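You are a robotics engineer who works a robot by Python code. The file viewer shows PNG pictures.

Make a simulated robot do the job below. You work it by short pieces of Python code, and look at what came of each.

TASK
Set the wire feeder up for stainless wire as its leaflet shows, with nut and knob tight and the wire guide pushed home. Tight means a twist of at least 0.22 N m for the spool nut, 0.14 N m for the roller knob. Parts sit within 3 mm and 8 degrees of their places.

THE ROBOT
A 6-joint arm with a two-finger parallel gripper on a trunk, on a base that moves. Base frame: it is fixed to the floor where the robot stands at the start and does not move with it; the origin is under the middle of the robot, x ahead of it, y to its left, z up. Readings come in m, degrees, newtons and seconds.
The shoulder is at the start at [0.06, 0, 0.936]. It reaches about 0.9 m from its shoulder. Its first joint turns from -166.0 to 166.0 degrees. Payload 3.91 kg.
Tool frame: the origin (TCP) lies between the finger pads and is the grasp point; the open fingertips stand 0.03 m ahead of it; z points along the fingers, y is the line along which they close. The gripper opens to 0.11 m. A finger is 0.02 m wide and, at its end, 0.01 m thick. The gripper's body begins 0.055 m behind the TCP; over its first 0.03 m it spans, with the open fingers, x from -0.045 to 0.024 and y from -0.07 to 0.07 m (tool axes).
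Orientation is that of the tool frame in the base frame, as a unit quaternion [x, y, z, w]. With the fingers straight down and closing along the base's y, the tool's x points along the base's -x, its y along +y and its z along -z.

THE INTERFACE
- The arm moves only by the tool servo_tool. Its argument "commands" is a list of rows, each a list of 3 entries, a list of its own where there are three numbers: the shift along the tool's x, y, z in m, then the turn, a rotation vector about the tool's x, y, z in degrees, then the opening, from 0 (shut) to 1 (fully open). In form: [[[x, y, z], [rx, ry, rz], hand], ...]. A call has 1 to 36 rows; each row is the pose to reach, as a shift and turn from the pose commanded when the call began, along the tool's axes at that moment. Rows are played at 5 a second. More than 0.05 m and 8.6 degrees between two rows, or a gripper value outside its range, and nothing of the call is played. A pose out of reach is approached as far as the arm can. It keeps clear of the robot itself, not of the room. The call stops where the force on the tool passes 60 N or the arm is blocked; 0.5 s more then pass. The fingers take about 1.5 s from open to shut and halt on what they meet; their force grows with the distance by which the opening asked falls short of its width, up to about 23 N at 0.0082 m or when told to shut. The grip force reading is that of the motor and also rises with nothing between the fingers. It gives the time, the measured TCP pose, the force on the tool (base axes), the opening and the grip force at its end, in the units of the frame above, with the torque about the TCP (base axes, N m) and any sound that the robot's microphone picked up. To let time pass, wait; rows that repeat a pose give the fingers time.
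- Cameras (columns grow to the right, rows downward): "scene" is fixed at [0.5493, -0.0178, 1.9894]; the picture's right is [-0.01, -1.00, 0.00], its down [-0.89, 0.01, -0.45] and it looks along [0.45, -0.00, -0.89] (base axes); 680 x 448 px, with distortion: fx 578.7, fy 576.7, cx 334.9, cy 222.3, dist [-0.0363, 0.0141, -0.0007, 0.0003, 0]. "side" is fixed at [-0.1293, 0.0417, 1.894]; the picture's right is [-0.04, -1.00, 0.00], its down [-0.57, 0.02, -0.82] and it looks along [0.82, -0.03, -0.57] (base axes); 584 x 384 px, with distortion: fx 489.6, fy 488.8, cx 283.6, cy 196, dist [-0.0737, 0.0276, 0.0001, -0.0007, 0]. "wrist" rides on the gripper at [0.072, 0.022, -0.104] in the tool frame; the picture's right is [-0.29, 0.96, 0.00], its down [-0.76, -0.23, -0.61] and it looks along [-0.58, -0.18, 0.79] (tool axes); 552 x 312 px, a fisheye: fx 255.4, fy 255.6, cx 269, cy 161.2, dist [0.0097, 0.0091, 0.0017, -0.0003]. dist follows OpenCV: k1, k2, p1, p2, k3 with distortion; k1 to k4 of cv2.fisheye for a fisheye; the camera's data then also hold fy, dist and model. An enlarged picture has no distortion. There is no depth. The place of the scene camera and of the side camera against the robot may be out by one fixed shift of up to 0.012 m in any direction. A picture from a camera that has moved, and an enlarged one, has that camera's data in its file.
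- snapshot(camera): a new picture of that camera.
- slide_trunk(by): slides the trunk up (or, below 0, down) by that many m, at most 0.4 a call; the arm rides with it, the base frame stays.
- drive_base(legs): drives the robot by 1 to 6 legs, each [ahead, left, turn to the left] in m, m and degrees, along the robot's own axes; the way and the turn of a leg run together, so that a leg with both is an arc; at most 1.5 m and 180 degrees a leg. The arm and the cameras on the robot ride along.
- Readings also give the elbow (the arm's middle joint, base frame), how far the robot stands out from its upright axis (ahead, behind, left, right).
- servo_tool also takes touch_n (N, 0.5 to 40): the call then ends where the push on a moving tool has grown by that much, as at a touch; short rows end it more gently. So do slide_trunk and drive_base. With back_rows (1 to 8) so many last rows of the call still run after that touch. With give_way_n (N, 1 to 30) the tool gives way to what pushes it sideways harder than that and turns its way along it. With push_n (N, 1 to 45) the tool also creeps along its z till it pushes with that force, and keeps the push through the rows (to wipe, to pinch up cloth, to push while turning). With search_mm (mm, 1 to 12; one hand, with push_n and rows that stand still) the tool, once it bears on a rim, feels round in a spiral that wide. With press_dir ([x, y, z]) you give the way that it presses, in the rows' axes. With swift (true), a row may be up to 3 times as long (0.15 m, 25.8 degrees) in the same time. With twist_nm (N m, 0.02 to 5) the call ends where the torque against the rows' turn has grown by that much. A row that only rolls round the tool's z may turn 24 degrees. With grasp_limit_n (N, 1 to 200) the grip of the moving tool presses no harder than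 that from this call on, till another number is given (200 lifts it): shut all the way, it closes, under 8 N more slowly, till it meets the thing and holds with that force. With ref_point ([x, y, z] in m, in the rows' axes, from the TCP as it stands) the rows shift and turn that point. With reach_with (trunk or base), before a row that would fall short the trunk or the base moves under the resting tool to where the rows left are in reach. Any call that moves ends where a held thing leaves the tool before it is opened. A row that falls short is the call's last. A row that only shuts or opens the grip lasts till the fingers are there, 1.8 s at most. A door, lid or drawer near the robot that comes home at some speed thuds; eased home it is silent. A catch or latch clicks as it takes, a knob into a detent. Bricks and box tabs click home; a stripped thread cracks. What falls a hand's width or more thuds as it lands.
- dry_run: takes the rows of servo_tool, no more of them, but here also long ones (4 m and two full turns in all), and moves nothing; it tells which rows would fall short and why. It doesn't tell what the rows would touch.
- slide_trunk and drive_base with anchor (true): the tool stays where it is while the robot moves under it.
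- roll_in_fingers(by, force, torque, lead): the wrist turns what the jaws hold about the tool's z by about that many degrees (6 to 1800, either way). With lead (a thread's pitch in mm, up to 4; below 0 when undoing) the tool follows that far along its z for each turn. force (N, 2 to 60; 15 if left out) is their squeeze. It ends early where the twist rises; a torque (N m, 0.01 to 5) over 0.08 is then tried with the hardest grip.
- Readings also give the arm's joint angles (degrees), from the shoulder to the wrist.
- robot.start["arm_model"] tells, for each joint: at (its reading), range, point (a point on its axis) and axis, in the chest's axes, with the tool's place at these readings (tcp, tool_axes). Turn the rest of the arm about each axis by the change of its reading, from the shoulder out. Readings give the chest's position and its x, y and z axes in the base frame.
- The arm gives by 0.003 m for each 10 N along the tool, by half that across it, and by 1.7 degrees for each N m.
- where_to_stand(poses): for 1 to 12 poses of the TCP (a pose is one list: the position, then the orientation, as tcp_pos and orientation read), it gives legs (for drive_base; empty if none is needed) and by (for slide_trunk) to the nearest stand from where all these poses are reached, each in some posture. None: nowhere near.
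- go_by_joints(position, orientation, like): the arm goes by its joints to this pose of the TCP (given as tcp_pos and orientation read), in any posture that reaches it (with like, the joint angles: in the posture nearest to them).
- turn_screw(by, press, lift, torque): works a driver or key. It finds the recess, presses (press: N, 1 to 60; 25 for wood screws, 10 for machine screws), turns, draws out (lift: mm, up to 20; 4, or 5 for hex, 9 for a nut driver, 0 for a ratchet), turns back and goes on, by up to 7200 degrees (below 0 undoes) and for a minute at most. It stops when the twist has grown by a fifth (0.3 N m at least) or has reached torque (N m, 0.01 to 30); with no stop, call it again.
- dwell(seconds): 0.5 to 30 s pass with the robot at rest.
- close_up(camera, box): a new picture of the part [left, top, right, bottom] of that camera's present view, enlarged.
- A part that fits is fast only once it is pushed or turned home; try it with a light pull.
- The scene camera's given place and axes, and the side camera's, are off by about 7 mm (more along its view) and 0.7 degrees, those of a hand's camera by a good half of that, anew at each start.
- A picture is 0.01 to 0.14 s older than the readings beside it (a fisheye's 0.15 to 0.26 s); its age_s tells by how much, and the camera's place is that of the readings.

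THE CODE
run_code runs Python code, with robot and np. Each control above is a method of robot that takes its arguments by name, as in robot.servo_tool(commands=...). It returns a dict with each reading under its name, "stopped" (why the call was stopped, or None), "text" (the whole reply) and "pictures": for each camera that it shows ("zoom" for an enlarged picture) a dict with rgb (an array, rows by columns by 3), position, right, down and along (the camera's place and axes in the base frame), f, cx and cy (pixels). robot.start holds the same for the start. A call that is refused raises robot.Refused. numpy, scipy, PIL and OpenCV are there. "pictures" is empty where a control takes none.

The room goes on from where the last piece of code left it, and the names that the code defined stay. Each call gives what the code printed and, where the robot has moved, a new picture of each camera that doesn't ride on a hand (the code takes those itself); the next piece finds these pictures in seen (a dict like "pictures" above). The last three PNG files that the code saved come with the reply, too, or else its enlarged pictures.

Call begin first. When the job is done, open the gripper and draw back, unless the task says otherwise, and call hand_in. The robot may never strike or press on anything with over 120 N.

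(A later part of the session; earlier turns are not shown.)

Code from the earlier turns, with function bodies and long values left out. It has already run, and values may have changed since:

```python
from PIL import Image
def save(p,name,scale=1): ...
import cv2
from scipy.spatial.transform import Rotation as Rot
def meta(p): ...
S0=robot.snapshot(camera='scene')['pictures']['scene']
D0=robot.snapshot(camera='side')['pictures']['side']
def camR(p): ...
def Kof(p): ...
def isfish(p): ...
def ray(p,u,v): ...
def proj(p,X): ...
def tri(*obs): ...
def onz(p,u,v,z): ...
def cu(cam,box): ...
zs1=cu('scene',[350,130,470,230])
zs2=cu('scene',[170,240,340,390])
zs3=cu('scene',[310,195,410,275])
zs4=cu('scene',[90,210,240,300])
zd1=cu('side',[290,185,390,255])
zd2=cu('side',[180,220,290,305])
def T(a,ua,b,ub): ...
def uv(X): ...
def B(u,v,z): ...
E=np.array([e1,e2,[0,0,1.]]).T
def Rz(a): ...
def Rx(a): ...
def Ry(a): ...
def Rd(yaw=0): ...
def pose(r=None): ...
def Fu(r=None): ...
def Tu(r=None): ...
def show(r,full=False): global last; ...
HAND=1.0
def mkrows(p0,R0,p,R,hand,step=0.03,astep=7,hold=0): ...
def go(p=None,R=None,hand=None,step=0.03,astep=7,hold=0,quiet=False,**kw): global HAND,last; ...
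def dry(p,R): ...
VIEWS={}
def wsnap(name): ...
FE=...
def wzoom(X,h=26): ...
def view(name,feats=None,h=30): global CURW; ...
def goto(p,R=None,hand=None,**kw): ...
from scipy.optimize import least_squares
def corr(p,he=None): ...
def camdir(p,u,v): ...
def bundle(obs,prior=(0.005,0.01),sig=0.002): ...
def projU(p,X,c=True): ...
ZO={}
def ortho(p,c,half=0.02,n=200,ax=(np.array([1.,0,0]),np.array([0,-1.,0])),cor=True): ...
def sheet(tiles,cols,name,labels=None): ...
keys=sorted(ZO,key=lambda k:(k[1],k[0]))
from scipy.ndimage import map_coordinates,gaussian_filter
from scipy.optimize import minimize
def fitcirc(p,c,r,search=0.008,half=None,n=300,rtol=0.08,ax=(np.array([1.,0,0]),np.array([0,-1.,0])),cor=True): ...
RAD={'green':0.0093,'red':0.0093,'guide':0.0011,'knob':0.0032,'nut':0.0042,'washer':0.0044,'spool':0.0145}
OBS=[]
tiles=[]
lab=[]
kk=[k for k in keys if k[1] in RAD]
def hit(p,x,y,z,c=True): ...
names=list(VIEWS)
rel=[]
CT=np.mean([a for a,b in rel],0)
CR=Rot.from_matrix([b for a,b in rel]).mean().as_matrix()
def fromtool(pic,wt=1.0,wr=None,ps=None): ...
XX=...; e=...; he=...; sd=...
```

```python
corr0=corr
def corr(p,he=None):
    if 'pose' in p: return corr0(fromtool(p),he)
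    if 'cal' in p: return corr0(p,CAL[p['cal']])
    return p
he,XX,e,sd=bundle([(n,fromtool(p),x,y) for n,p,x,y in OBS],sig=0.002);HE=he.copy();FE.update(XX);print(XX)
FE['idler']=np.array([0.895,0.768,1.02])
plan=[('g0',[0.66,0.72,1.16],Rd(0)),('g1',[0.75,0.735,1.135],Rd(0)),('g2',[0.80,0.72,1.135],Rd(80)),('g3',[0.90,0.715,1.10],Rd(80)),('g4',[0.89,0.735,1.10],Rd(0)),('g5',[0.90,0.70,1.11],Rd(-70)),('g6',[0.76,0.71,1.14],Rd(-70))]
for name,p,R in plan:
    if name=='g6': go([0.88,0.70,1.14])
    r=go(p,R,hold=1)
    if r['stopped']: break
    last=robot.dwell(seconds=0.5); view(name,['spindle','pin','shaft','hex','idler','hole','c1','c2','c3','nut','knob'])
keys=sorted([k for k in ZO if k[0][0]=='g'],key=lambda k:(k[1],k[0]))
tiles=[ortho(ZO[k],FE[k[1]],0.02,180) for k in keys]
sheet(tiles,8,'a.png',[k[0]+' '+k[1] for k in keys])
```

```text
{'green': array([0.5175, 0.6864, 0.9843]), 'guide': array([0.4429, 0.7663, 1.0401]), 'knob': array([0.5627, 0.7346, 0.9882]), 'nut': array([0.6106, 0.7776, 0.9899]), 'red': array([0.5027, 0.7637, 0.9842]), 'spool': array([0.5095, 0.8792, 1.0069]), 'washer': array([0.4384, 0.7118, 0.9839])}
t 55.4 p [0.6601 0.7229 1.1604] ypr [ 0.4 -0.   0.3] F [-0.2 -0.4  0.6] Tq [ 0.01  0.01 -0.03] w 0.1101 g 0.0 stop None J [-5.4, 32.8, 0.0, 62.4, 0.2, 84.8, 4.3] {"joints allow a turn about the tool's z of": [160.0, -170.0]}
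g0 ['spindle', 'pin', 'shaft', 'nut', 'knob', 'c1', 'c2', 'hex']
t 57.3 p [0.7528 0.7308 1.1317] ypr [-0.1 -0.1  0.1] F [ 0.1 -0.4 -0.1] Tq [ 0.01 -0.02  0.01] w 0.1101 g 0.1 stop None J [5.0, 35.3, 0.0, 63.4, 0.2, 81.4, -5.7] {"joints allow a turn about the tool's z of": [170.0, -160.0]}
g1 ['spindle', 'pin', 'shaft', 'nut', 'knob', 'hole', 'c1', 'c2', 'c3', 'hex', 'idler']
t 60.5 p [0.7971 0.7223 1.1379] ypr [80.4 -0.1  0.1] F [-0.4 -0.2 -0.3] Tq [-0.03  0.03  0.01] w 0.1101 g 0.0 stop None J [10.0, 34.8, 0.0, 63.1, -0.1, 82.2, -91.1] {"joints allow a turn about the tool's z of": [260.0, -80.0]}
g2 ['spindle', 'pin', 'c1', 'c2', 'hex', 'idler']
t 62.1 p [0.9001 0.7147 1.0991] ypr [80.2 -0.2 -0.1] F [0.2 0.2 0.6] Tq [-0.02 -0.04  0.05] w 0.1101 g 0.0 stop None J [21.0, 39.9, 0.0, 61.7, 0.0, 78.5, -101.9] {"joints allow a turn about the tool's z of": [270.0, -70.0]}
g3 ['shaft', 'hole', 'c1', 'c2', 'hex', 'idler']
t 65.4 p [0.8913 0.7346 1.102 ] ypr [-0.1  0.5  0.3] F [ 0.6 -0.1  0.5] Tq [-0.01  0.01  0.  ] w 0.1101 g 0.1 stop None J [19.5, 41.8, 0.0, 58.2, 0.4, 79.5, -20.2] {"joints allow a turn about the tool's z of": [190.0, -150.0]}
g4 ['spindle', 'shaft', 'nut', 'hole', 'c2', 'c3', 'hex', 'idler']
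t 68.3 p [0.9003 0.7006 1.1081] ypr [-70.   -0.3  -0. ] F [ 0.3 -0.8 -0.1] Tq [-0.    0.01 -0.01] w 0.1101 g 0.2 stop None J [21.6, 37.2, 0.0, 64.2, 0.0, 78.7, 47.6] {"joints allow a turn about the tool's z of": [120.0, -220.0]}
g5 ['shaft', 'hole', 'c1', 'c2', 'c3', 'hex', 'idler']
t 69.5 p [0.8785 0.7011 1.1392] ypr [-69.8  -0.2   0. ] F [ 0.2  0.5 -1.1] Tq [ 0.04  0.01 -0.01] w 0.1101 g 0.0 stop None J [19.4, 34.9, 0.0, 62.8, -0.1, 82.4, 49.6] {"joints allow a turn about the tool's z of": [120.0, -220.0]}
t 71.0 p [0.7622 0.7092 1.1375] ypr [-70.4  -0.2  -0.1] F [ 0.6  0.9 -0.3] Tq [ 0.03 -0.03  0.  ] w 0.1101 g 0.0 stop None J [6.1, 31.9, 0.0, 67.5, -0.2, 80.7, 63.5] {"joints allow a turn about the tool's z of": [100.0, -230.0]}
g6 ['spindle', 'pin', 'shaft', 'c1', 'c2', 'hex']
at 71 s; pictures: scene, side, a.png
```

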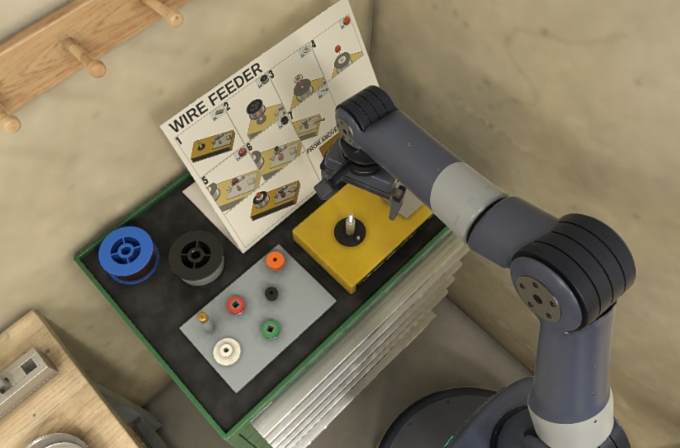

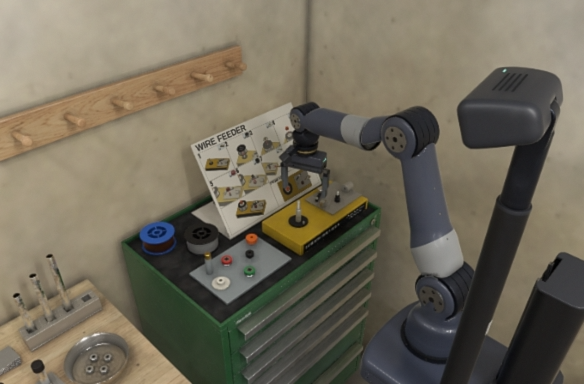

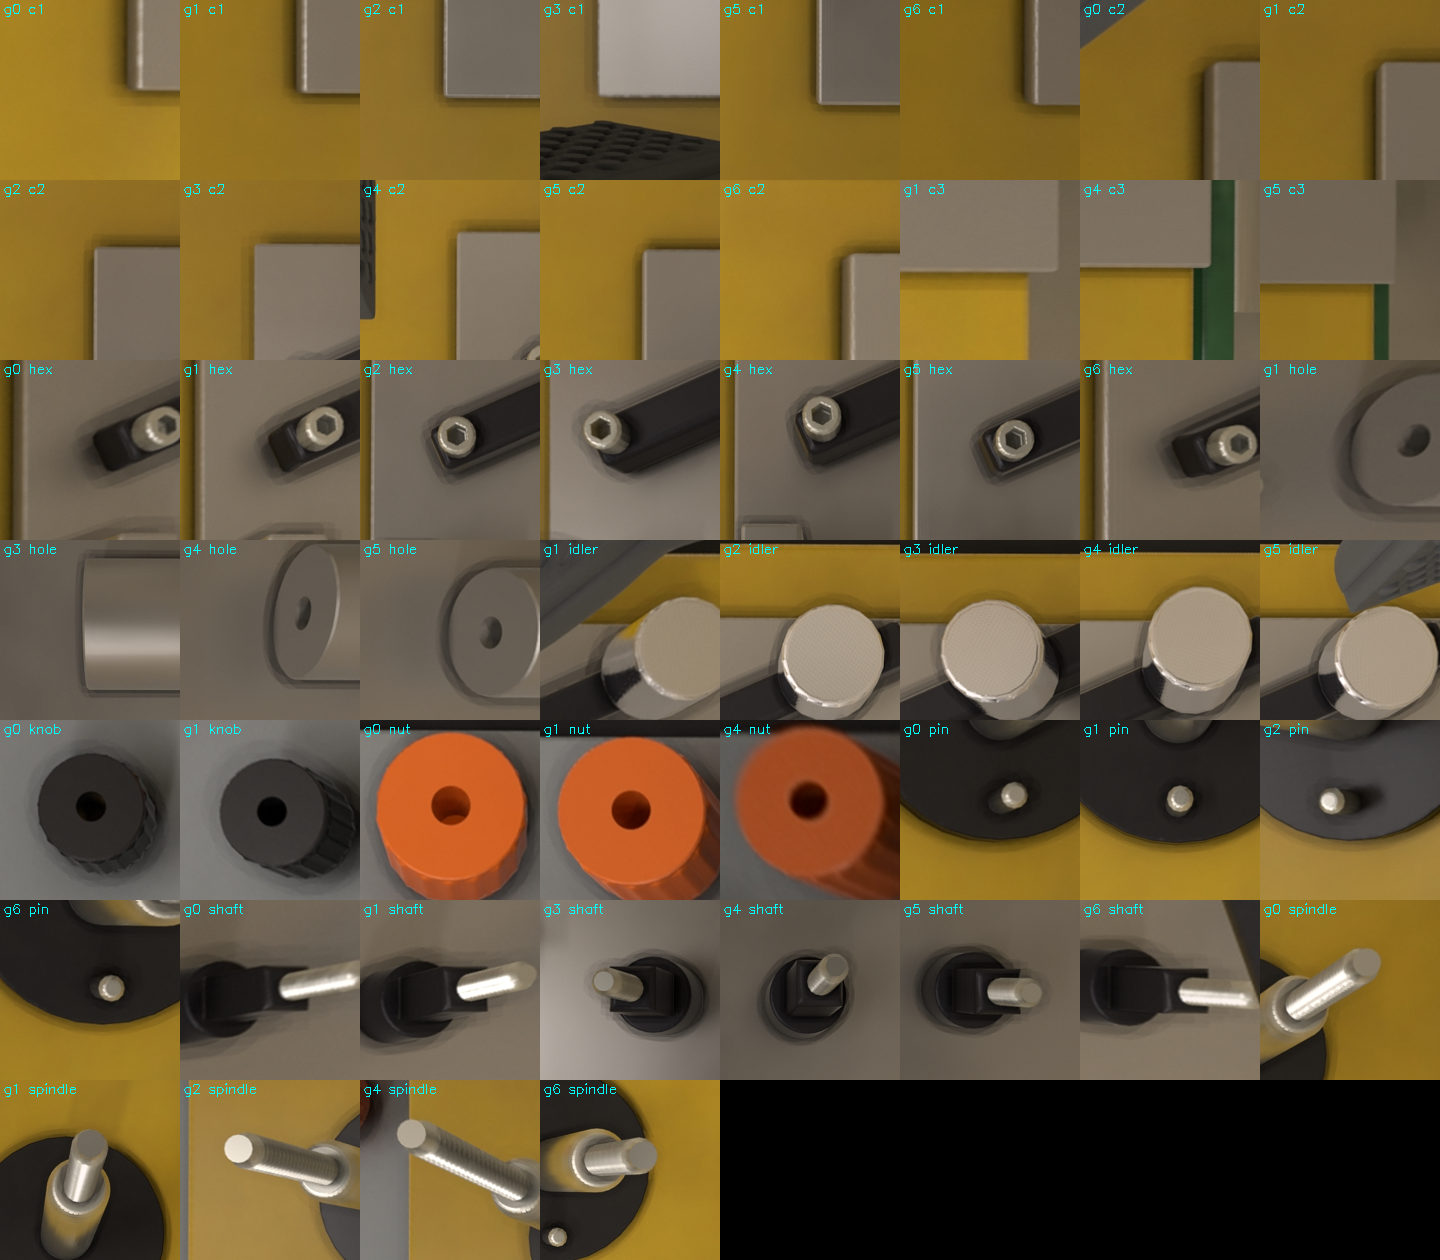

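```python
man={'spindle':{'g0':(105,63),'g1':(89,63),'g2':(58,69),'g4':(51,54),'g6':(103,75)},'shaft':{'g3':(63,81),'g4':(115,66),'g5':(129,92),'g1':(166,74)},
'pin':{'g0':(114,75),'g1':(100,78),'g2':(71,81),'g6':(112,87)},'hex':{'g0':(163,65),'g1':(145,65),'g2':(96,76),'g3':(59,68),'g4':(101,55),'g5':(116,79),'g6':(159,82)},
'hole':{'g1':(154,80),'g4':(123,73),'g5':(131,92)},'c1':{'g0':(139,89),'g1':(125,91),'g2':(87,96),'g3':(59,96),'g5':(101,103),'g6':(138,103)},
'c2':{'g0':(134,62),'g1':(123,62),'g2':(97,67),'g3':(75,64),'g4':(98,52),'g5':(107,69),'g6':(131,73)},'c3':{'g1':(158,90),'g4':(130,86),'g5':(135,102)},
'knob':{'g0':(91,86),'g1':(92,91)},'nut':{'g0':(91,85),'g1':(91,90),'g4':(89,81)}}
for n,d in man.items():
    for v,(x,y) in d.items():
        X=FE[n]+np.array([x-89.5,-(y-89.5),0])*0.04/180
        OBS.append((n,ZO[(v,n)],*projU(ZO[(v,n)],X)))
he,XX,e,sd=bundle([(n,fromtool(p),x,y) for n,p,x,y in OBS],sig=0.002);print(he,sd,np.sqrt((e**2).mean())*1000)
HE=he.copy();FE.update(XX)
for n in XX:
    print(n,XX[n],[((hit(o[1],o[2],o[3],FE[n][2])-FE[n])[:2]*1000).round(1).tolist() for o in OBS if o[0]==n])
print('cam in tool',CT+CR@HE[:3])
```

```text
[ 0.0014 -0.0005 -0.0091  0.0051  0.0004  0.0012] [0.0004 0.0007 0.0004 0.0025 0.0015 0.0012] 2.2889918447785487
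c1 [0.839  0.6601 1.0101] [[-0.3, 0.0], [0.3, -0.2], [-0.2, 0.3], [0.4, -0.1], [-0.4, -0.1], [0.8, 0.2]]
c2 [0.8391 0.7746 1.01  ] [[-0.1, 0.3], [0.1, -0.1], [0.1, 0.0], [0.2, -0.4], [0.1, 1.2], [-0.2, -0.2], [0.0, -0.1]]
c3 [0.9876 0.6599 1.011 ] [[0.2, -0.3], [0.4, 0.4], [-0.9, -0.2]]
green [0.5175 0.6862 0.9838] [[0.2, -0.0], [-0.2, -0.6], [0.7, 0.3], [-0.6, 0.6], [-0.2, -0.2]]
guide [0.4427 0.7662 1.0398] [[-0.4, 0.2], [0.2, 0.5], [0.7, -0.2], [-0.2, -0.4], [-0.6, 0.5], [0.5, -0.9]]
hex [0.858  0.7407 1.0233] [[-0.4, 0.2], [0.3, -0.1], [-0.3, -0.4], [0.2, -0.1], [0.3, 0.9], [-0.3, -0.3], [0.2, 0.3]]
hole [0.9582 0.7091 1.0254] [[0.0, -0.3], [0.4, 0.6], [-0.7, -0.2]]
knob [0.5628 0.7345 0.9877] [[-0.9, 0.1], [0.2, 0.5], [0.3, -0.2], [0.0, -0.7], [0.8, 0.2], [-0.4, 0.7], [-0.1, -0.6], [0.1, 0.8], [0.2, -0.5]]
nut [0.6107 0.7777 0.9897] [[-0.9, -0.1], [0.3, 0.5], [0.1, -0.3], [0.1, -0.6], [0.7, 0.4], [-0.4, -0.5], [0.1, 0.8], [0.0, -0.5], [-0.4, 1.3]]
pin [0.7437 0.6936 1.018 ] [[-0.4, 0.2], [-0.0, -0.5], [-0.2, 0.2], [0.5, 0.1]]
red [0.5026 0.7636 0.9839] [[-0.8, 0.3], [0.2, 0.6], [0.4, -0.3], [-0.2, -0.6], [0.8, 0.1], [-0.6, 0.6], [0.1, -0.6]]
shaft [0.9035 0.6947 1.0476] [[0.1, -0.2], [0.3, 0.8], [-1.0, -0.1], [0.5, -0.1]]
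spindle [0.7435 0.715  1.0827] [[-0.4, -0.1], [-0.2, -0.4], [0.1, -0.1], [-0.2, 0.7], [0.4, 0.0]]
spool [0.5093 0.8795 1.0066] [[-0.5, 0.3], [0.3, 0.8], [0.5, -0.4], [-0.2, -0.5]]
washer [0.4381 0.7116 0.9833] [[0.2, -0.1], [0.4, 0.2], [-0.9, 0.5], [-0.1, -0.4]]
cam in tool [ 0.0783  0.0265 -0.1105]
at 71 s; pictures: none, as the robot has not moved
```

```python
CAL={}
sc=[('spindle',zs3,(432,157)),('pin',zs3,(495,354)),('shaft',zs1,(563,313)),('c1',zs1,(484,595)),('c2',zs1,(197,347)),('c3',zs1,(828,283)),('hole',zs1,(643,211)),('hex',zs1,(327,354)),('nut',zs2,(601,87)),('knob',zs2,(584,235)),('red',zs2,(425,288)),('green',zs2,(579,397)),('washer',zs2,(381,491)),('guide',zs2,(274,341)),('spool',zs2,(247,66))]
sd_=[('spindle',zd1,(109,150)),('pin',zd1,(156,342)),('shaft',zd1,(474,59)),('c1',zd1,(425,275)),('c2',zd1,(167,138)),('c3',zd1,(698,90)),('hole',zd1,(538,33)),('hex',zd1,(279,119)),('nut',zd2,(623,131)),('knob',zd2,(609,246)),('red',zd2,(433,297)),('green',zd2,(608,379)),('washer',zd2,(387,461)),('guide',zd2,(286,257)),('spool',zd2,(241,101))]
for nm,L,s in [('scene',sc,1.5),('side',sd_,1.7)]:
    f=lambda a:np.r_[np.concatenate([proj(corr0(p,a),E@FE[n])-np.array(q)/s for n,p,q in L]),a[:3]/0.01,a[3:]/0.02]
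    o=least_squares(f,np.zeros(6),x_scale=0.001);CAL[nm]=o.x;print(nm,o.x,o.fun[:-6].reshape(-1,2).round(1).tolist())
for z in (zs1,zs2,zs3,zs4,S0): z['cal']='scene'
for z in (zd1,zd2,D0): z['cal']='side'
def fz(cam,X,h=30):
    c=projU(S0 if cam=='scene' else D0,X); z=cu(cam,[c[0]-1.5*h,c[1]-h,c[0]+1.5*h,c[1]+h]); z['cal']=cam; return z
X,r_,vis=fitcirc(zs4,FE['spool'],0.048,search=0.004,n=600);print(X,r_);Image.fromarray(vis).save('a.png')
print('blue',hit(zs4,246/1.5,305/1.5,1.0066))
# tracking test
p0,R0=pose();acc=np.zeros(3)
for d in [(0,0,.02),(0,0,-.01),(0,0,.01),(.02,0,0),(-.02,0,0),(0,-.02,0),(0,.02,0),(-.1,0,0),(-.002,0,0),(.002,0,0)]:
    d=np.array(d);acc+=d
    n=int(np.ceil(np.linalg.norm(d)/0.02))
    r=robot.servo_tool(commands=[[list(R0.T@d*(i+1)/n),[0,0,0],1] for i in range(n)]);last=r
    p,R=pose();print(d,((p-p0-acc)*1000).round(1),Rot.from_matrix(R@R0.T).as_rotvec(degrees=True).round(2),r['chest position'])
```

```text
scene [-0.0101 -0.0024  0.0157  0.0042 -0.0025 -0.0031] [[-0.1, -1.1], [-0.3, 0.6], [0.7, 0.8], [0.4, 1.1], [-2.1, -0.6], [0.8, -1.3], [0.3, 0.5], [-0.2, 0.7], [-0.4, 0.1], [-0.6, -0.0], [-0.4, -0.1], [-0.1, -0.3], [1.1, -0.5], [0.6, -0.0], [0.5, 0.2]]
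side [-0.0071 -0.0068 -0.0006  0.0034 -0.0023 -0.0029] [[-0.3, -0.9], [-0.6, 0.0], [0.5, 0.5], [0.9, 0.7], [-1.2, -0.9], [1.0, -0.8], [-0.4, 0.1], [-0.4, 1.1], [0.0, 0.3], [-0.6, 0.7], [-0.2, 0.2], [-0.3, 0.1], [1.1, -1.0], [-0.4, -0.0], [0.8, 0.0]]
[0.5091 0.8796 1.0066] 0.050144433278216646
blue [0.4217 0.9769 1.0066]
[0.   0.   0.02] [-0.6 -0.1  0.4] [ 0.1   0.06 -0.  ] [0.6029, -0.3916, 1.1038]
[ 0.    0.   -0.01] [-1.6 -0.   2.3] [ 0.   -0.   -0.11] [0.603, -0.3915, 1.1039]
[0.   0.   0.01] [0.1 0.1 2. ] [ 0.1   0.06 -0.  ] [0.6029, -0.3916, 1.1038]
[0.02 0.   0.  ] [-0.5 -1.4  2.8] [ 0.1   0.06 -0.  ] [0.603, -0.3916, 1.1038]
[-0.02  0.    0.  ] [ 0.1 -0.2  2.8] [ 0.06 -0.1  -0.11] [0.603, -0.3915, 1.1038]
[ 0.   -0.02  0.  ] [0.6 0.6 1.8] [ 0.16 -0.03  0.  ] [0.6029, -0.3916, 1.1038]
[0.   0.02 0.  ] [-0.   1.3  3.8] [ 0.   -0.   -0.11] [0.6029, -0.3916, 1.1039]
[-0.1  0.   0. ] [ 0.5  1.4 -1.3] [ 0.06 -0.1  -0.11] [0.6028, -0.3913, 1.1038]
[-0.002  0.     0.   ] [ 0.1  1.9 -0.3] [ 0.06 -0.1   0.  ] [0.6028, -0.3914, 1.1039]
[0.002 0.    0.   ] [-0.5  0.7  1.2] [0. 0. 0.] [0.6028, -0.3914, 1.1039]
at 78 s; pictures: scene, side, a.png
```

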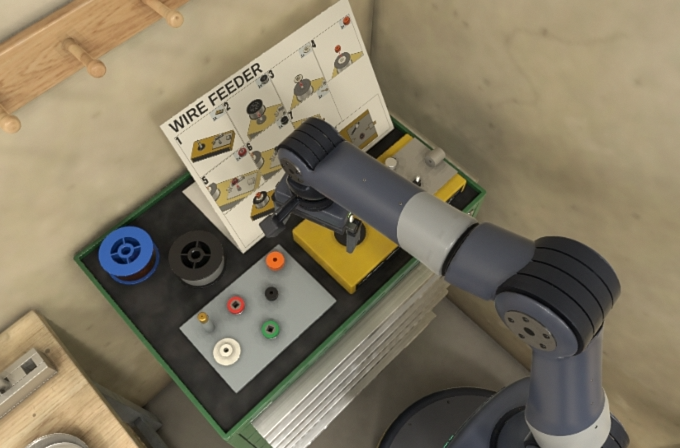

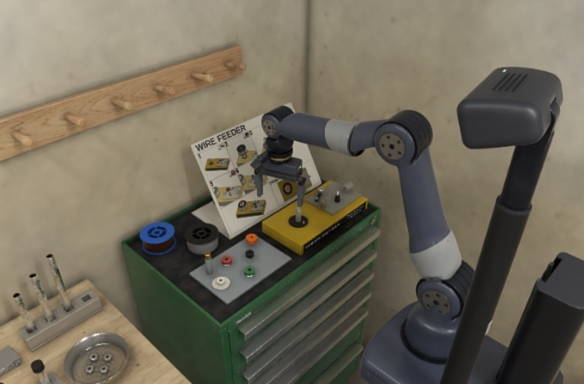

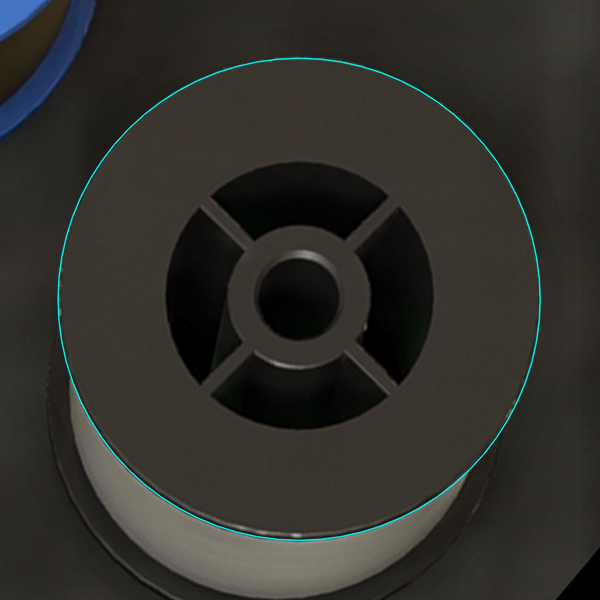

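```python
def fine(p,R=None,tol=0.0004,atol=0.2,n=6,gain=0.75,axes=(1,1,1),quiet=False,**kw):
    global last
    R=pose()[1] if R is None else R; p=np.array(p,float)
    for i in range(n):
        p0,R0=pose(); d=(p-p0)*np.array(axes); rv=Rot.from_matrix(R0.T@R).as_rotvec(degrees=True)
        if np.linalg.norm(d)<tol and np.linalg.norm(rv)<atol: break
        if np.linalg.norm(rv)<atol: rv=rv*0
        row=[list(map(float,R0.T@d*gain)),list(map(float,rv*gain)),float(HAND)]
        last=robot.servo_tool(commands=[row,row],**kw)
        if last['stopped']: break
    if not quiet: show(last)
    return last
def goto(p,R=None,hand=None,tol=0.0004,**kw):
    R=pose()[1] if R is None else R
    r=go(p,R,hand,quiet=True,**kw)
    if r['stopped']: return r
    return fine(p,R,tol=tol)
go([0.70,0.70,1.16],Rd(0),hand=0)
go([0.945,0.752,1.16],Rd(0))
goto([0.945,0.752,1.06],Rd(0))
w=wsnap('closed');CURW=w
p,R=pose();z=wzoom(p+R@[0,0,0.03],30);ZC=z
im=z['rgb'].copy()
for t in [(0.01,0,0.03),(-0.01,0,0.03),(0.01,0.01,0.03),(0.01,-0.01,0.03),(0.01,0,0)]:
    c=projU(z,p+R@np.array(t));cv2.circle(im,(int(c[0]),int(c[1])),2,(255,0,0),-1)
Image.fromarray(im).resize((1100,1100)).save('a.png');save(w,'b.png',2)
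```

```text
t 80.7 p [0.7    0.6988 1.161 ] ypr [ 0.   0.2 -0.3] F [-0.1 -0.1 -0.2] Tq [-0.01  0.01 -0.01] w 0.0 g 18.0 stop None J [-1.1, 28.7, 0.0, 68.3, -0.3, 82.7, 0.4] {"joints allow a turn about the tool's z of": [170.0, -170.0]}
t 83.5 p [0.9447 0.7522 1.161 ] ypr [-0.1 -0.1  0. ] F [-0.6 -0.4  0.4] Tq [-0.02 -0.01 -0.02] w 0.0 g 18.6 stop None J [23.7, 47.4, 0.0, 38.5, 0.1, 94.2, -24.4] {"joints allow a turn about the tool's z of": [190.0, -140.0]}
t 88.7 p [0.9446 0.7518 1.0606] ypr [ 0.3 -0.1 -0.1] F [ 0.4 -0.5 -0.5] Tq [ 0.06 -0.03 -0.01] w 0.0 g 18.1 stop None J [23.7, 50.2, 0.0, 50.9, -0.1, 79.0, -24.7] {"joints allow a turn about the tool's z of": [190.0, -140.0]}
at 89 s; pictures: scene, side, a.png, b.png
```

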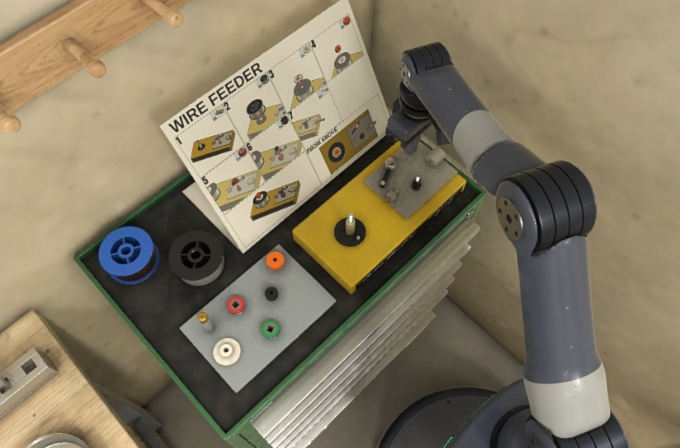

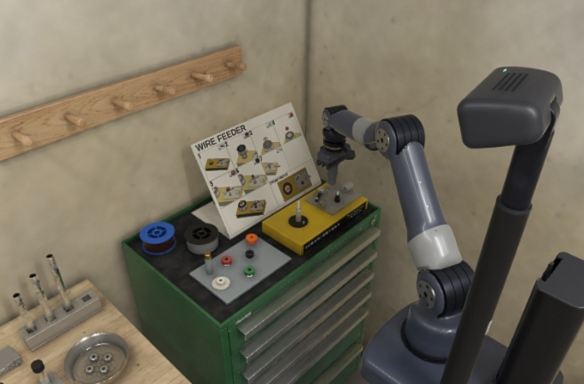

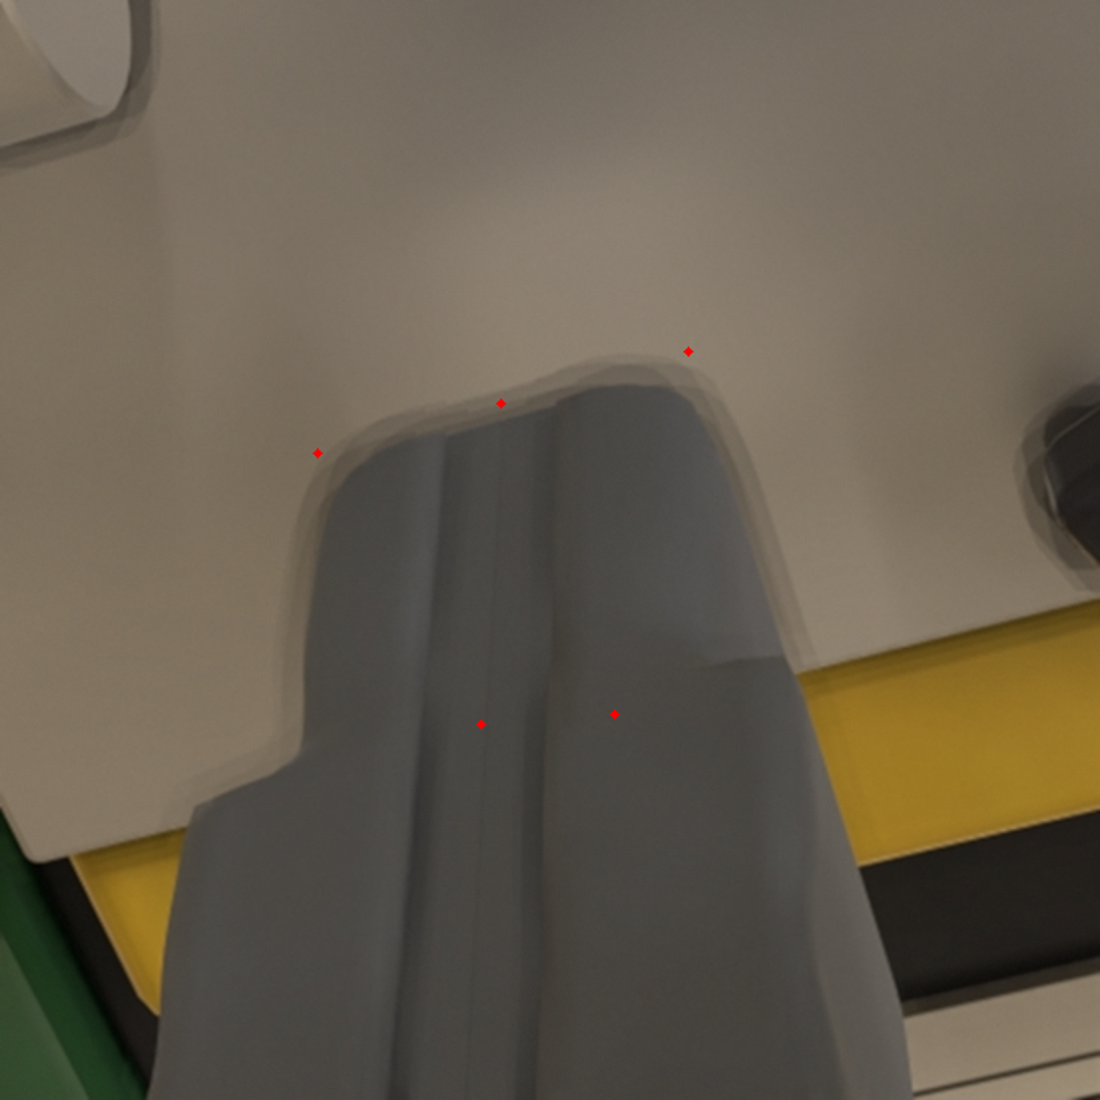

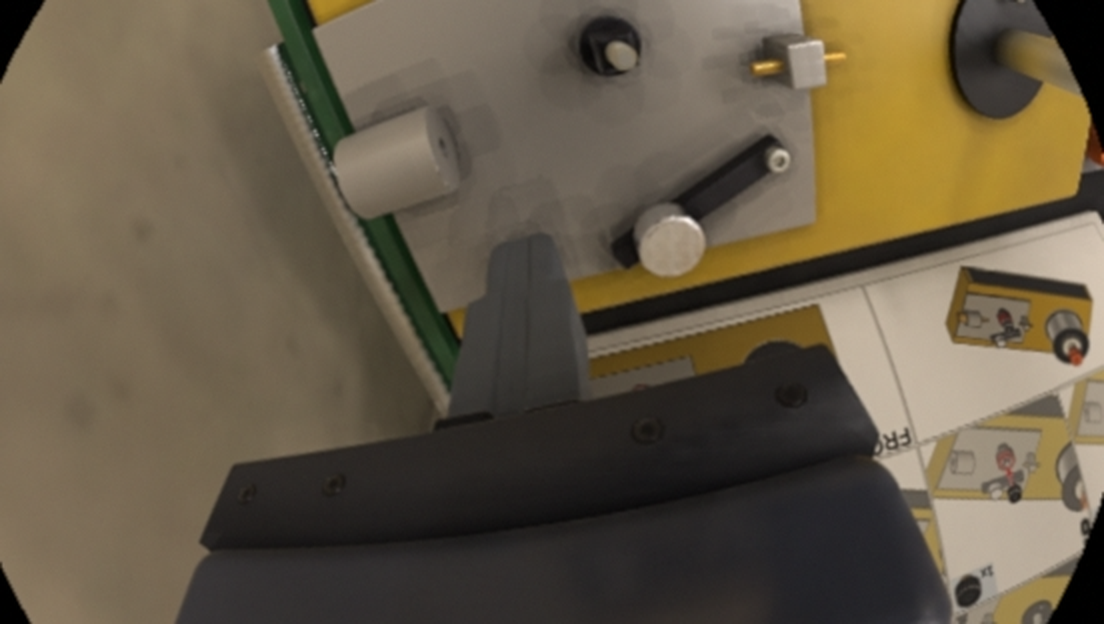

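```python
r=go([0.945,0.752,1.033],Rd(0),step=0.0015,touch_n=3);print(r['text'])
show(robot.dwell(seconds=0.5))
go([0.945,0.752,1.16],Rd(0))
```

```text
t 92.5 p [0.9447 0.7515 1.0394] ypr [-0.2  0.1  0.2] F [ 0.6 -0.1 -0.3] Tq [-0.01 -0.02  0.  ] w 0.0 g 18.7 stop stopped in row 17: the force on the tool changed by as much as was asked; the commanded pose now lies on the row's line, as far along as the tool got J [23.9, 51.3, 0.0, 52.5, 0.4, 76.1, -24.5] {"joints allow a turn about the tool's z of": [190.0, -140.0], 'stopped in row 17': "the force on the tool changed by as much as was asked; the commanded pose now lies on the row's line, as far along as the tool got"}
clock: 92.5
tcp_pos: [1.1972, -0.1545, 1.0394]
orientation: [-0.374, 0.927, 0.002, 0.0]
force: [0.3, -0.5, -0.3]
ft_torque: [-0.02, -0.01, 0.0]
width: 0.0
grasp_force: 18.7
joint angles: [23.9, 51.3, 0.0, 52.5, 0.4, 76.1, -24.5]
elbow: [0.8959, -0.2651, 1.3532]
joints allow a turn about the tool's z of: [190.0, -140.0]
trunk travel left (down, up): [-0.544, 0.046]
robot x, y, heading: [0.602, -0.3919, 43.3]
stands out: [0.647, 0.296, 0.296, 0.296]
chest position: [0.6043, -0.3932, 1.1037]
chest axes: [[0.727, 0.6866, -0.001], [-0.6866, 0.727, 0.0001], [0.0008, 0.0006, 1.0]]
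stopped in row 17: the force on the tool changed by as much as was asked; the commanded pose now lies on the row's line, as far along as the tool got
t 93.0 p [0.9447 0.7515 1.0395] ypr [-0.2  0.1  0.2] F [ 0.4 -0.3 -0.6] Tq [0.01 0.   0.  ] w 0.0 g 17.8 stop None J [23.9, 51.3, 0.0, 52.5, 0.4, 76.1, -24.5] {'mean force': [0.4, 0.07, 0.21]}
t 94.5 p [0.9453 0.7518 1.1584] ypr [-0.2 -0.2 -0.2] F [-0.1  0.3  0.3] Tq [-0.04  0.04 -0.01] w 0.0 g 17.9 stop None J [23.8, 47.2, 0.0, 39.3, -0.1, 93.5, -24.3] {"joints allow a turn about the tool's z of": [190.0, -140.0]}
at 94 s; pictures: scene, side
```

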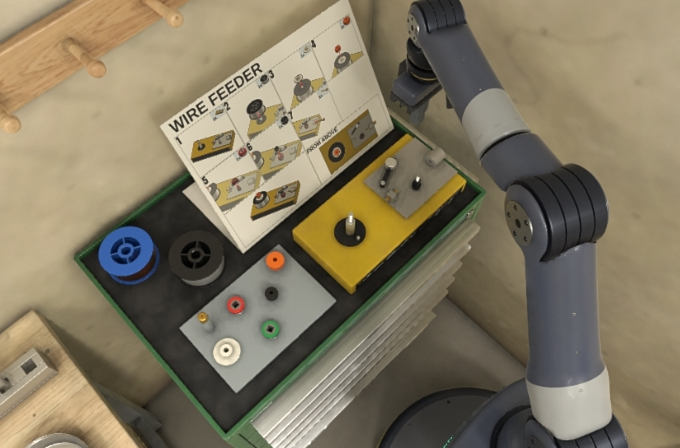

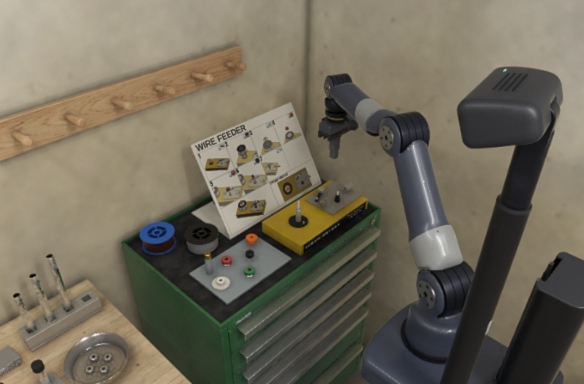

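```python
def T2(a,ua,b,ub):
    X,e=tri((corr(a),ua[0]/1.5,ua[1]/1.5),(corr(b),ub[0]/1.7,ub[1]/1.7));return E.T@X,e
print('tray',T2(zs2,(174,393),zd2,(149,410)),T2(zs2,(873,269),zd2,(927,296)),T2(zs2,(459,58),zd2,(462,147)))
for n,a,b in [('leafTL',(161,124),(191,145)),('leafTR',(349,0),(291,102)),('cab BL',(75,258),(121,243)),('cab FR',(486,193),(381,209))]:
    X,e=tri((corr(S0),*a),(corr(D0),*b));print(n,E.T@X,e)
def elev(p,c,half=0.03,n=360,grid=0.005):
    d=np.array(c)-E.T@corr(p)['position'];d[2]=0;d/=np.linalg.norm(d);a=np.cross(d,[0,0,1.])
    im=ortho(p,c,half,n,(a,np.array([0,0,-1.]))).copy();s=2*half/n
    for z in np.arange(np.ceil((c[2]-half)/grid)*grid,c[2]+half,grid):
        y=int(round((n-1)/2-(z-c[2])/s));cv2.line(im,(n//2-3,y),(n//2+3,y),(0,255,255),1);cv2.line(im,(0,y),(8,y),(0,255,255),1);cv2.putText(im,'%.3f'%z,(10,y+4),0,0.35,(0,255,255),1)
    return im
t=[elev(zd1,FE['spindle']-[0,0,0.04],0.05,420),elev(zd1,FE['shaft']-[0,0,0.02],0.03,420),elev(zd2,FE['nut']-[0,0,0.01],0.03,420),elev(zd2,FE['knob']-[0,0,0.01],0.03,420),elev(zd2,FE['red']-[0,0,0.01],0.03,420),elev(zd2,FE['washer']-[0,0,0.005],0.03,420),elev(zd2,FE['guide']-[0,0,0.035],0.05,420),elev(zd2,FE['spool']-[0,0,0.02],0.065,420)]
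sheet(t,4,'a.png')
```

```text
tray (array([0.4039, 0.8055, 0.968 ]), array([0.0003, 0.0003])) (array([0.642 , 0.6472, 0.967 ]), array([0.0001, 0.0001])) (array([0.5821, 0.8408, 0.9628]), array([0., 0.]))
leafTL [0.5856 0.9925 1.2239] [0. 0.]
leafTR [0.988  0.9727 1.2354] [0.0026 0.0026]
cab BL [0.3426 1.0582 0.9647] [0.0008 0.0008]
cab FR [1.0148 0.5988 0.97  ] [0.0002 0.0002]
at 94 s; pictures: a.png
```

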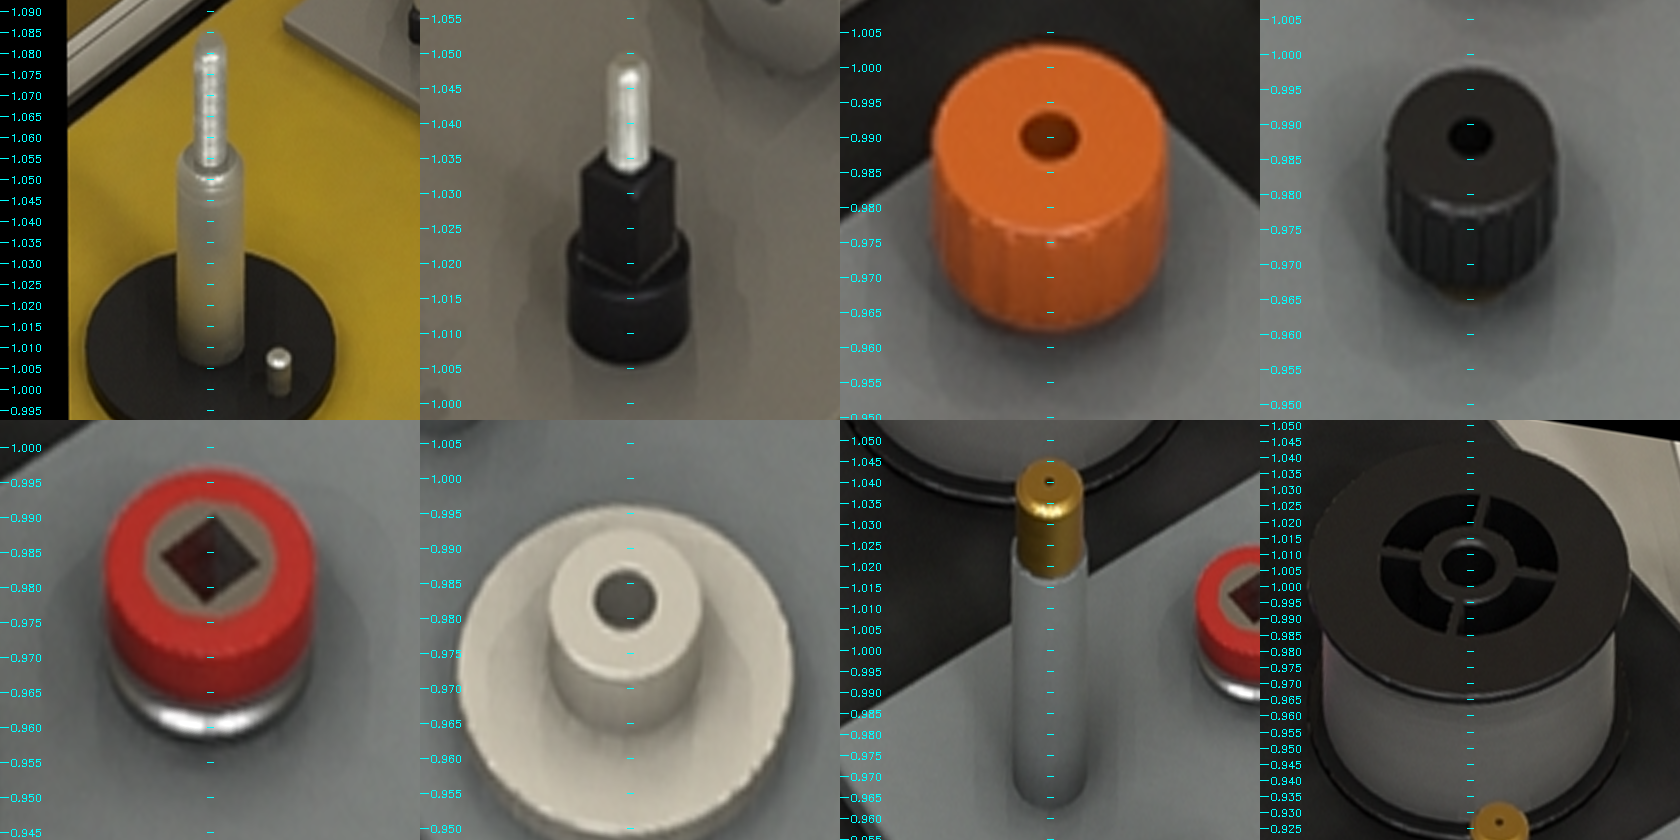

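```python
print(T2(zs1,(980,657),zd1,(872,415)))
print(dry([0.509,0.88,1.15],Rd(-90)))
go([0.72,0.70,1.17],Rd(0),hand=1)
c=uv(last['chest position'])
r=robot.drive_base(legs=[[0.205-c[1],-(0.66-c[0]),0]]);show(r);print(uv(r['chest position']))
print(dry([0.509,0.88,1.15],Rd(-90)))
```

```text
(array([0.9661, 0.5633, 0.933 ]), array([0.0001, 0.0001]))
would fall short: row 6 (row 6: joint 3 at its end (1 is at the shoulder); short by 0.065 m and 12.0 degrees; no clear posture reaches the last pose from here; it does with the base 0.1 m ahead and 0.0 to the left; it does with the tool turned by [30.0, 0.0, 0.0] degrees about the base axes; with reach_with the robot looks for a place from which the rows are in reach)
t 96.5 p [0.7211 0.6994 1.1728] ypr [-0.2  0.3  0.1] F [-0.9 -0.1 -0.3] Tq [ 0.01 -0.02  0.  ] w 0.1098 g 0.1 stop None J [1.4, 28.4, 0.0, 66.6, 0.2, 84.6, -2.1] {"joints allow a turn about the tool's z of": [170.0, -170.0]}
t 97.7 p [0.6765 0.7458 1.1736] ypr [0.  0.2 0.3] F [ 0.6 -0.3  1.2] Tq [-0.04 -0.01 -0.04] w 0.1098 g 0.1 stop None J [1.4, 28.5, 0.0, 66.5, 0.3, 84.8, -2.2] 
[0.6596 0.2063 1.1031]
every row is in reach
at 98 s; pictures: scene, side
```

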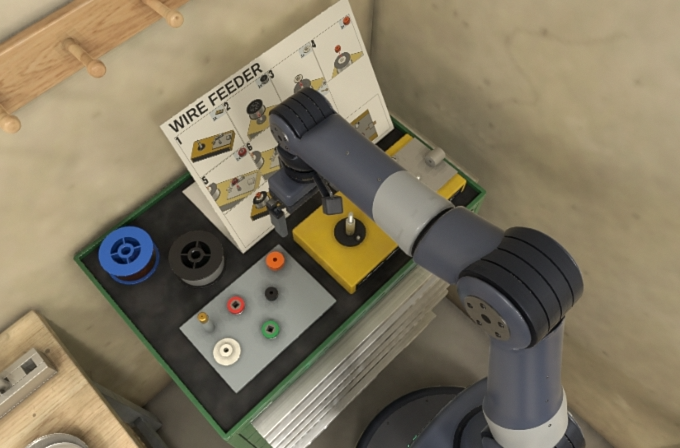

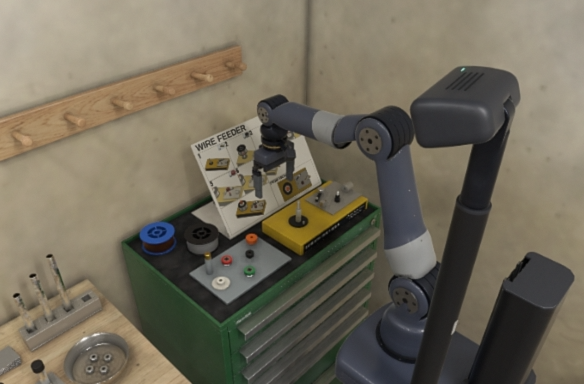

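```python
RAD.update({'spindle':0.003,'pin':0.002,'shaft':0.0022})
def look(n,h=30,search=0.005,r=None,X=None):
    global CURW
    X=FE[n] if X is None else X
    CURW=wsnap('tmp'); z=wzoom(X,h); Y,r_,vis=fitcirc(z,X,r or RAD[n],search=search)
    print(n,'seen-known mm',((Y-X)*1000).round(1),'r %.1f'%(r_*1000)); return Y,vis,z
t=[]
go([0.68,0.745,1.14],Rd(0));last=robot.dwell(seconds=0.5)
for n in ['spindle','nut','knob']: t.append(look(n)[1])
go([0.51,0.78,1.12],Rd(-90));last=robot.dwell(seconds=0.5)
for n in ['red','nut','knob']: t.append(look(n)[1])
goto([0.5093,0.8795,1.075],Rd(-90));last=robot.dwell(seconds=0.5)
t.append(look('spool',h=40)[1])
sheet(t,4,'a.png');save(CURW,'b.png',2)
```

```text
t 99.2 p [0.6835 0.7448 1.1399] ypr [-0.1 -0.2 -0.2] F [-0.1  0.1  0.2] Tq [-0.03 -0.    0.01] w 0.1098 g 0.0 stop None J [2.0, 29.7, 0.0, 70.6, -0.1, 79.9, -2.6] {"joints allow a turn about the tool's z of": [170.0, -170.0]}
spindle seen-known mm [1.1 0.4 0. ] r 3.0
nut seen-known mm [1.2 0.5 0. ] r 4.3
knob seen-known mm [1.3 0.4 0. ] r 3.3
t 102.8 p [0.5072 0.7817 1.1208] ypr [-90.3   0.   -0.1] F [-0.1 -0.2  0.1] Tq [ 0.04 -0.01 -0.02] w 0.1098 g 0.2 stop None J [-17.1, 39.5, 0.0, 58.6, 0.0, 81.8, 106.6] {"joints allow a turn about the tool's z of": [60.0, -270.0]}
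red seen-known mm [-1.   0.4  0. ] r 9.5
nut seen-known mm [-0.8  0.3  0. ] r 4.3
knob seen-known mm [-0.8  0.2  0. ] r 3.3
t 107.7 p [0.5085 0.8787 1.0757] ypr [-89.9   0.2  -0.1] F [ 0.1  0.4 -1.3] Tq [-0.02  0.02  0.  ] w 0.1098 g 0.0 stop None J [-14.4, 58.5, 0.0, 32.9, 0.0, 88.4, 103.7] {"joints allow a turn about the tool's z of": [60.0, -270.0]}
spool seen-known mm [-1.7  1.   0. ] r 15.0
at 108 s; pictures: scene, side, a.png, b.png
```

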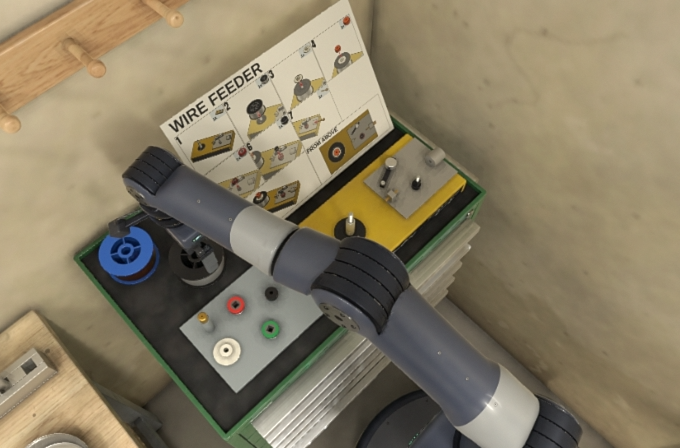

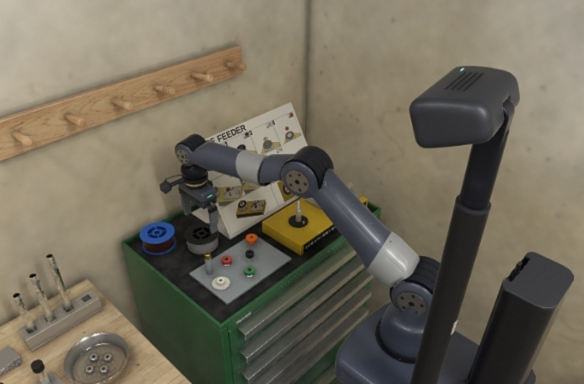

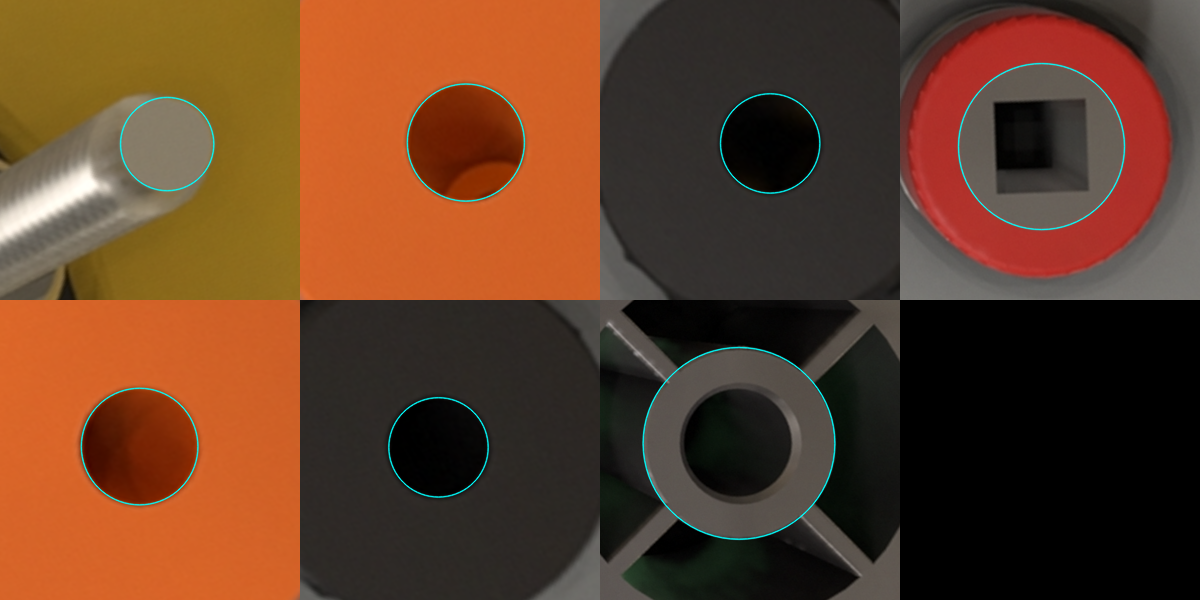

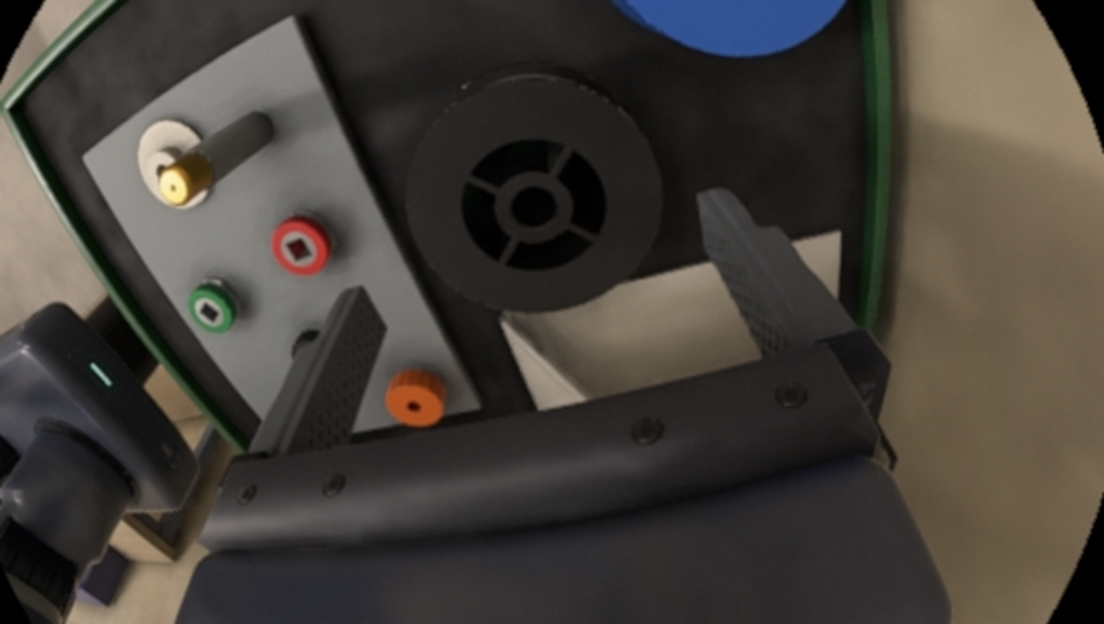

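```python
r=go([0.5085,0.880,1.045],Rd(-90));fine([0.5085,0.880,1.045],Rd(-90))
r=go([0.5085,0.880,1.000],Rd(-90),step=0.005,touch_n=5)
if not r['stopped']:
    fine([0.5085,0.880,1.000],Rd(-90),n=3)
    last=robot.dwell(seconds=0.5)
    Y,vis,z=look('spool',h=50);Image.fromarray(vis).save('a.png')
    save(CURW,'b.png',2);print(Y-pose()[0])
```

```text
t 109.0 p [0.51   0.8799 1.043 ] ypr [-90.    0.1   0. ] F [ 0.4 -0.3 -0.3] Tq [-0.01 -0.01 -0.01] w 0.1098 g 0.0 stop None J [-14.3, 59.8, 0.0, 35.9, 0.0, 84.1, 103.6] {"joints allow a turn about the tool's z of": [60.0, -270.0]}
t 112.0 p [0.5076 0.8797 1.0453] ypr [-90.    0.2  -0.1] F [ 0.2 -0.6 -0.3] Tq [-0.02 -0.02 -0.01] w 0.1098 g 0.1 stop None J [-14.5, 59.8, 0.0, 35.6, 0.0, 84.5, 103.8] {"joints allow a turn about the tool's z of": [60.0, -270.0]}
t 114.4 p [0.5095 0.8784 1.0017] ypr [-90.    0.2  -0.1] F [ 0.7 -0.3  0.4] Tq [-0.02  0.01  0.04] w 0.1098 g 0.0 stop None J [-14.5, 61.6, 0.0, 39.8, 0.0, 78.4, 103.8] {"joints allow a turn about the tool's z of": [60.0, -270.0]}
t 115.9 p [0.5087 0.8799 1.0006] ypr [-90.    0.2  -0.1] F [ 0.3  0.1 -0.3] Tq [ 0.01  0.01 -0.01] w 0.1098 g 0.1 stop None J [-14.5, 62.1, 0.0, 39.0, 0.0, 78.7, 103.8] {"joints allow a turn about the tool's z of": [60.0, -270.0]}
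spool seen-known mm [-0.8  0.8  0. ] r 15.0
[-0.0002  0.0003  0.006 ]
at 116 s; pictures: scene, side, a.png, b.png
```

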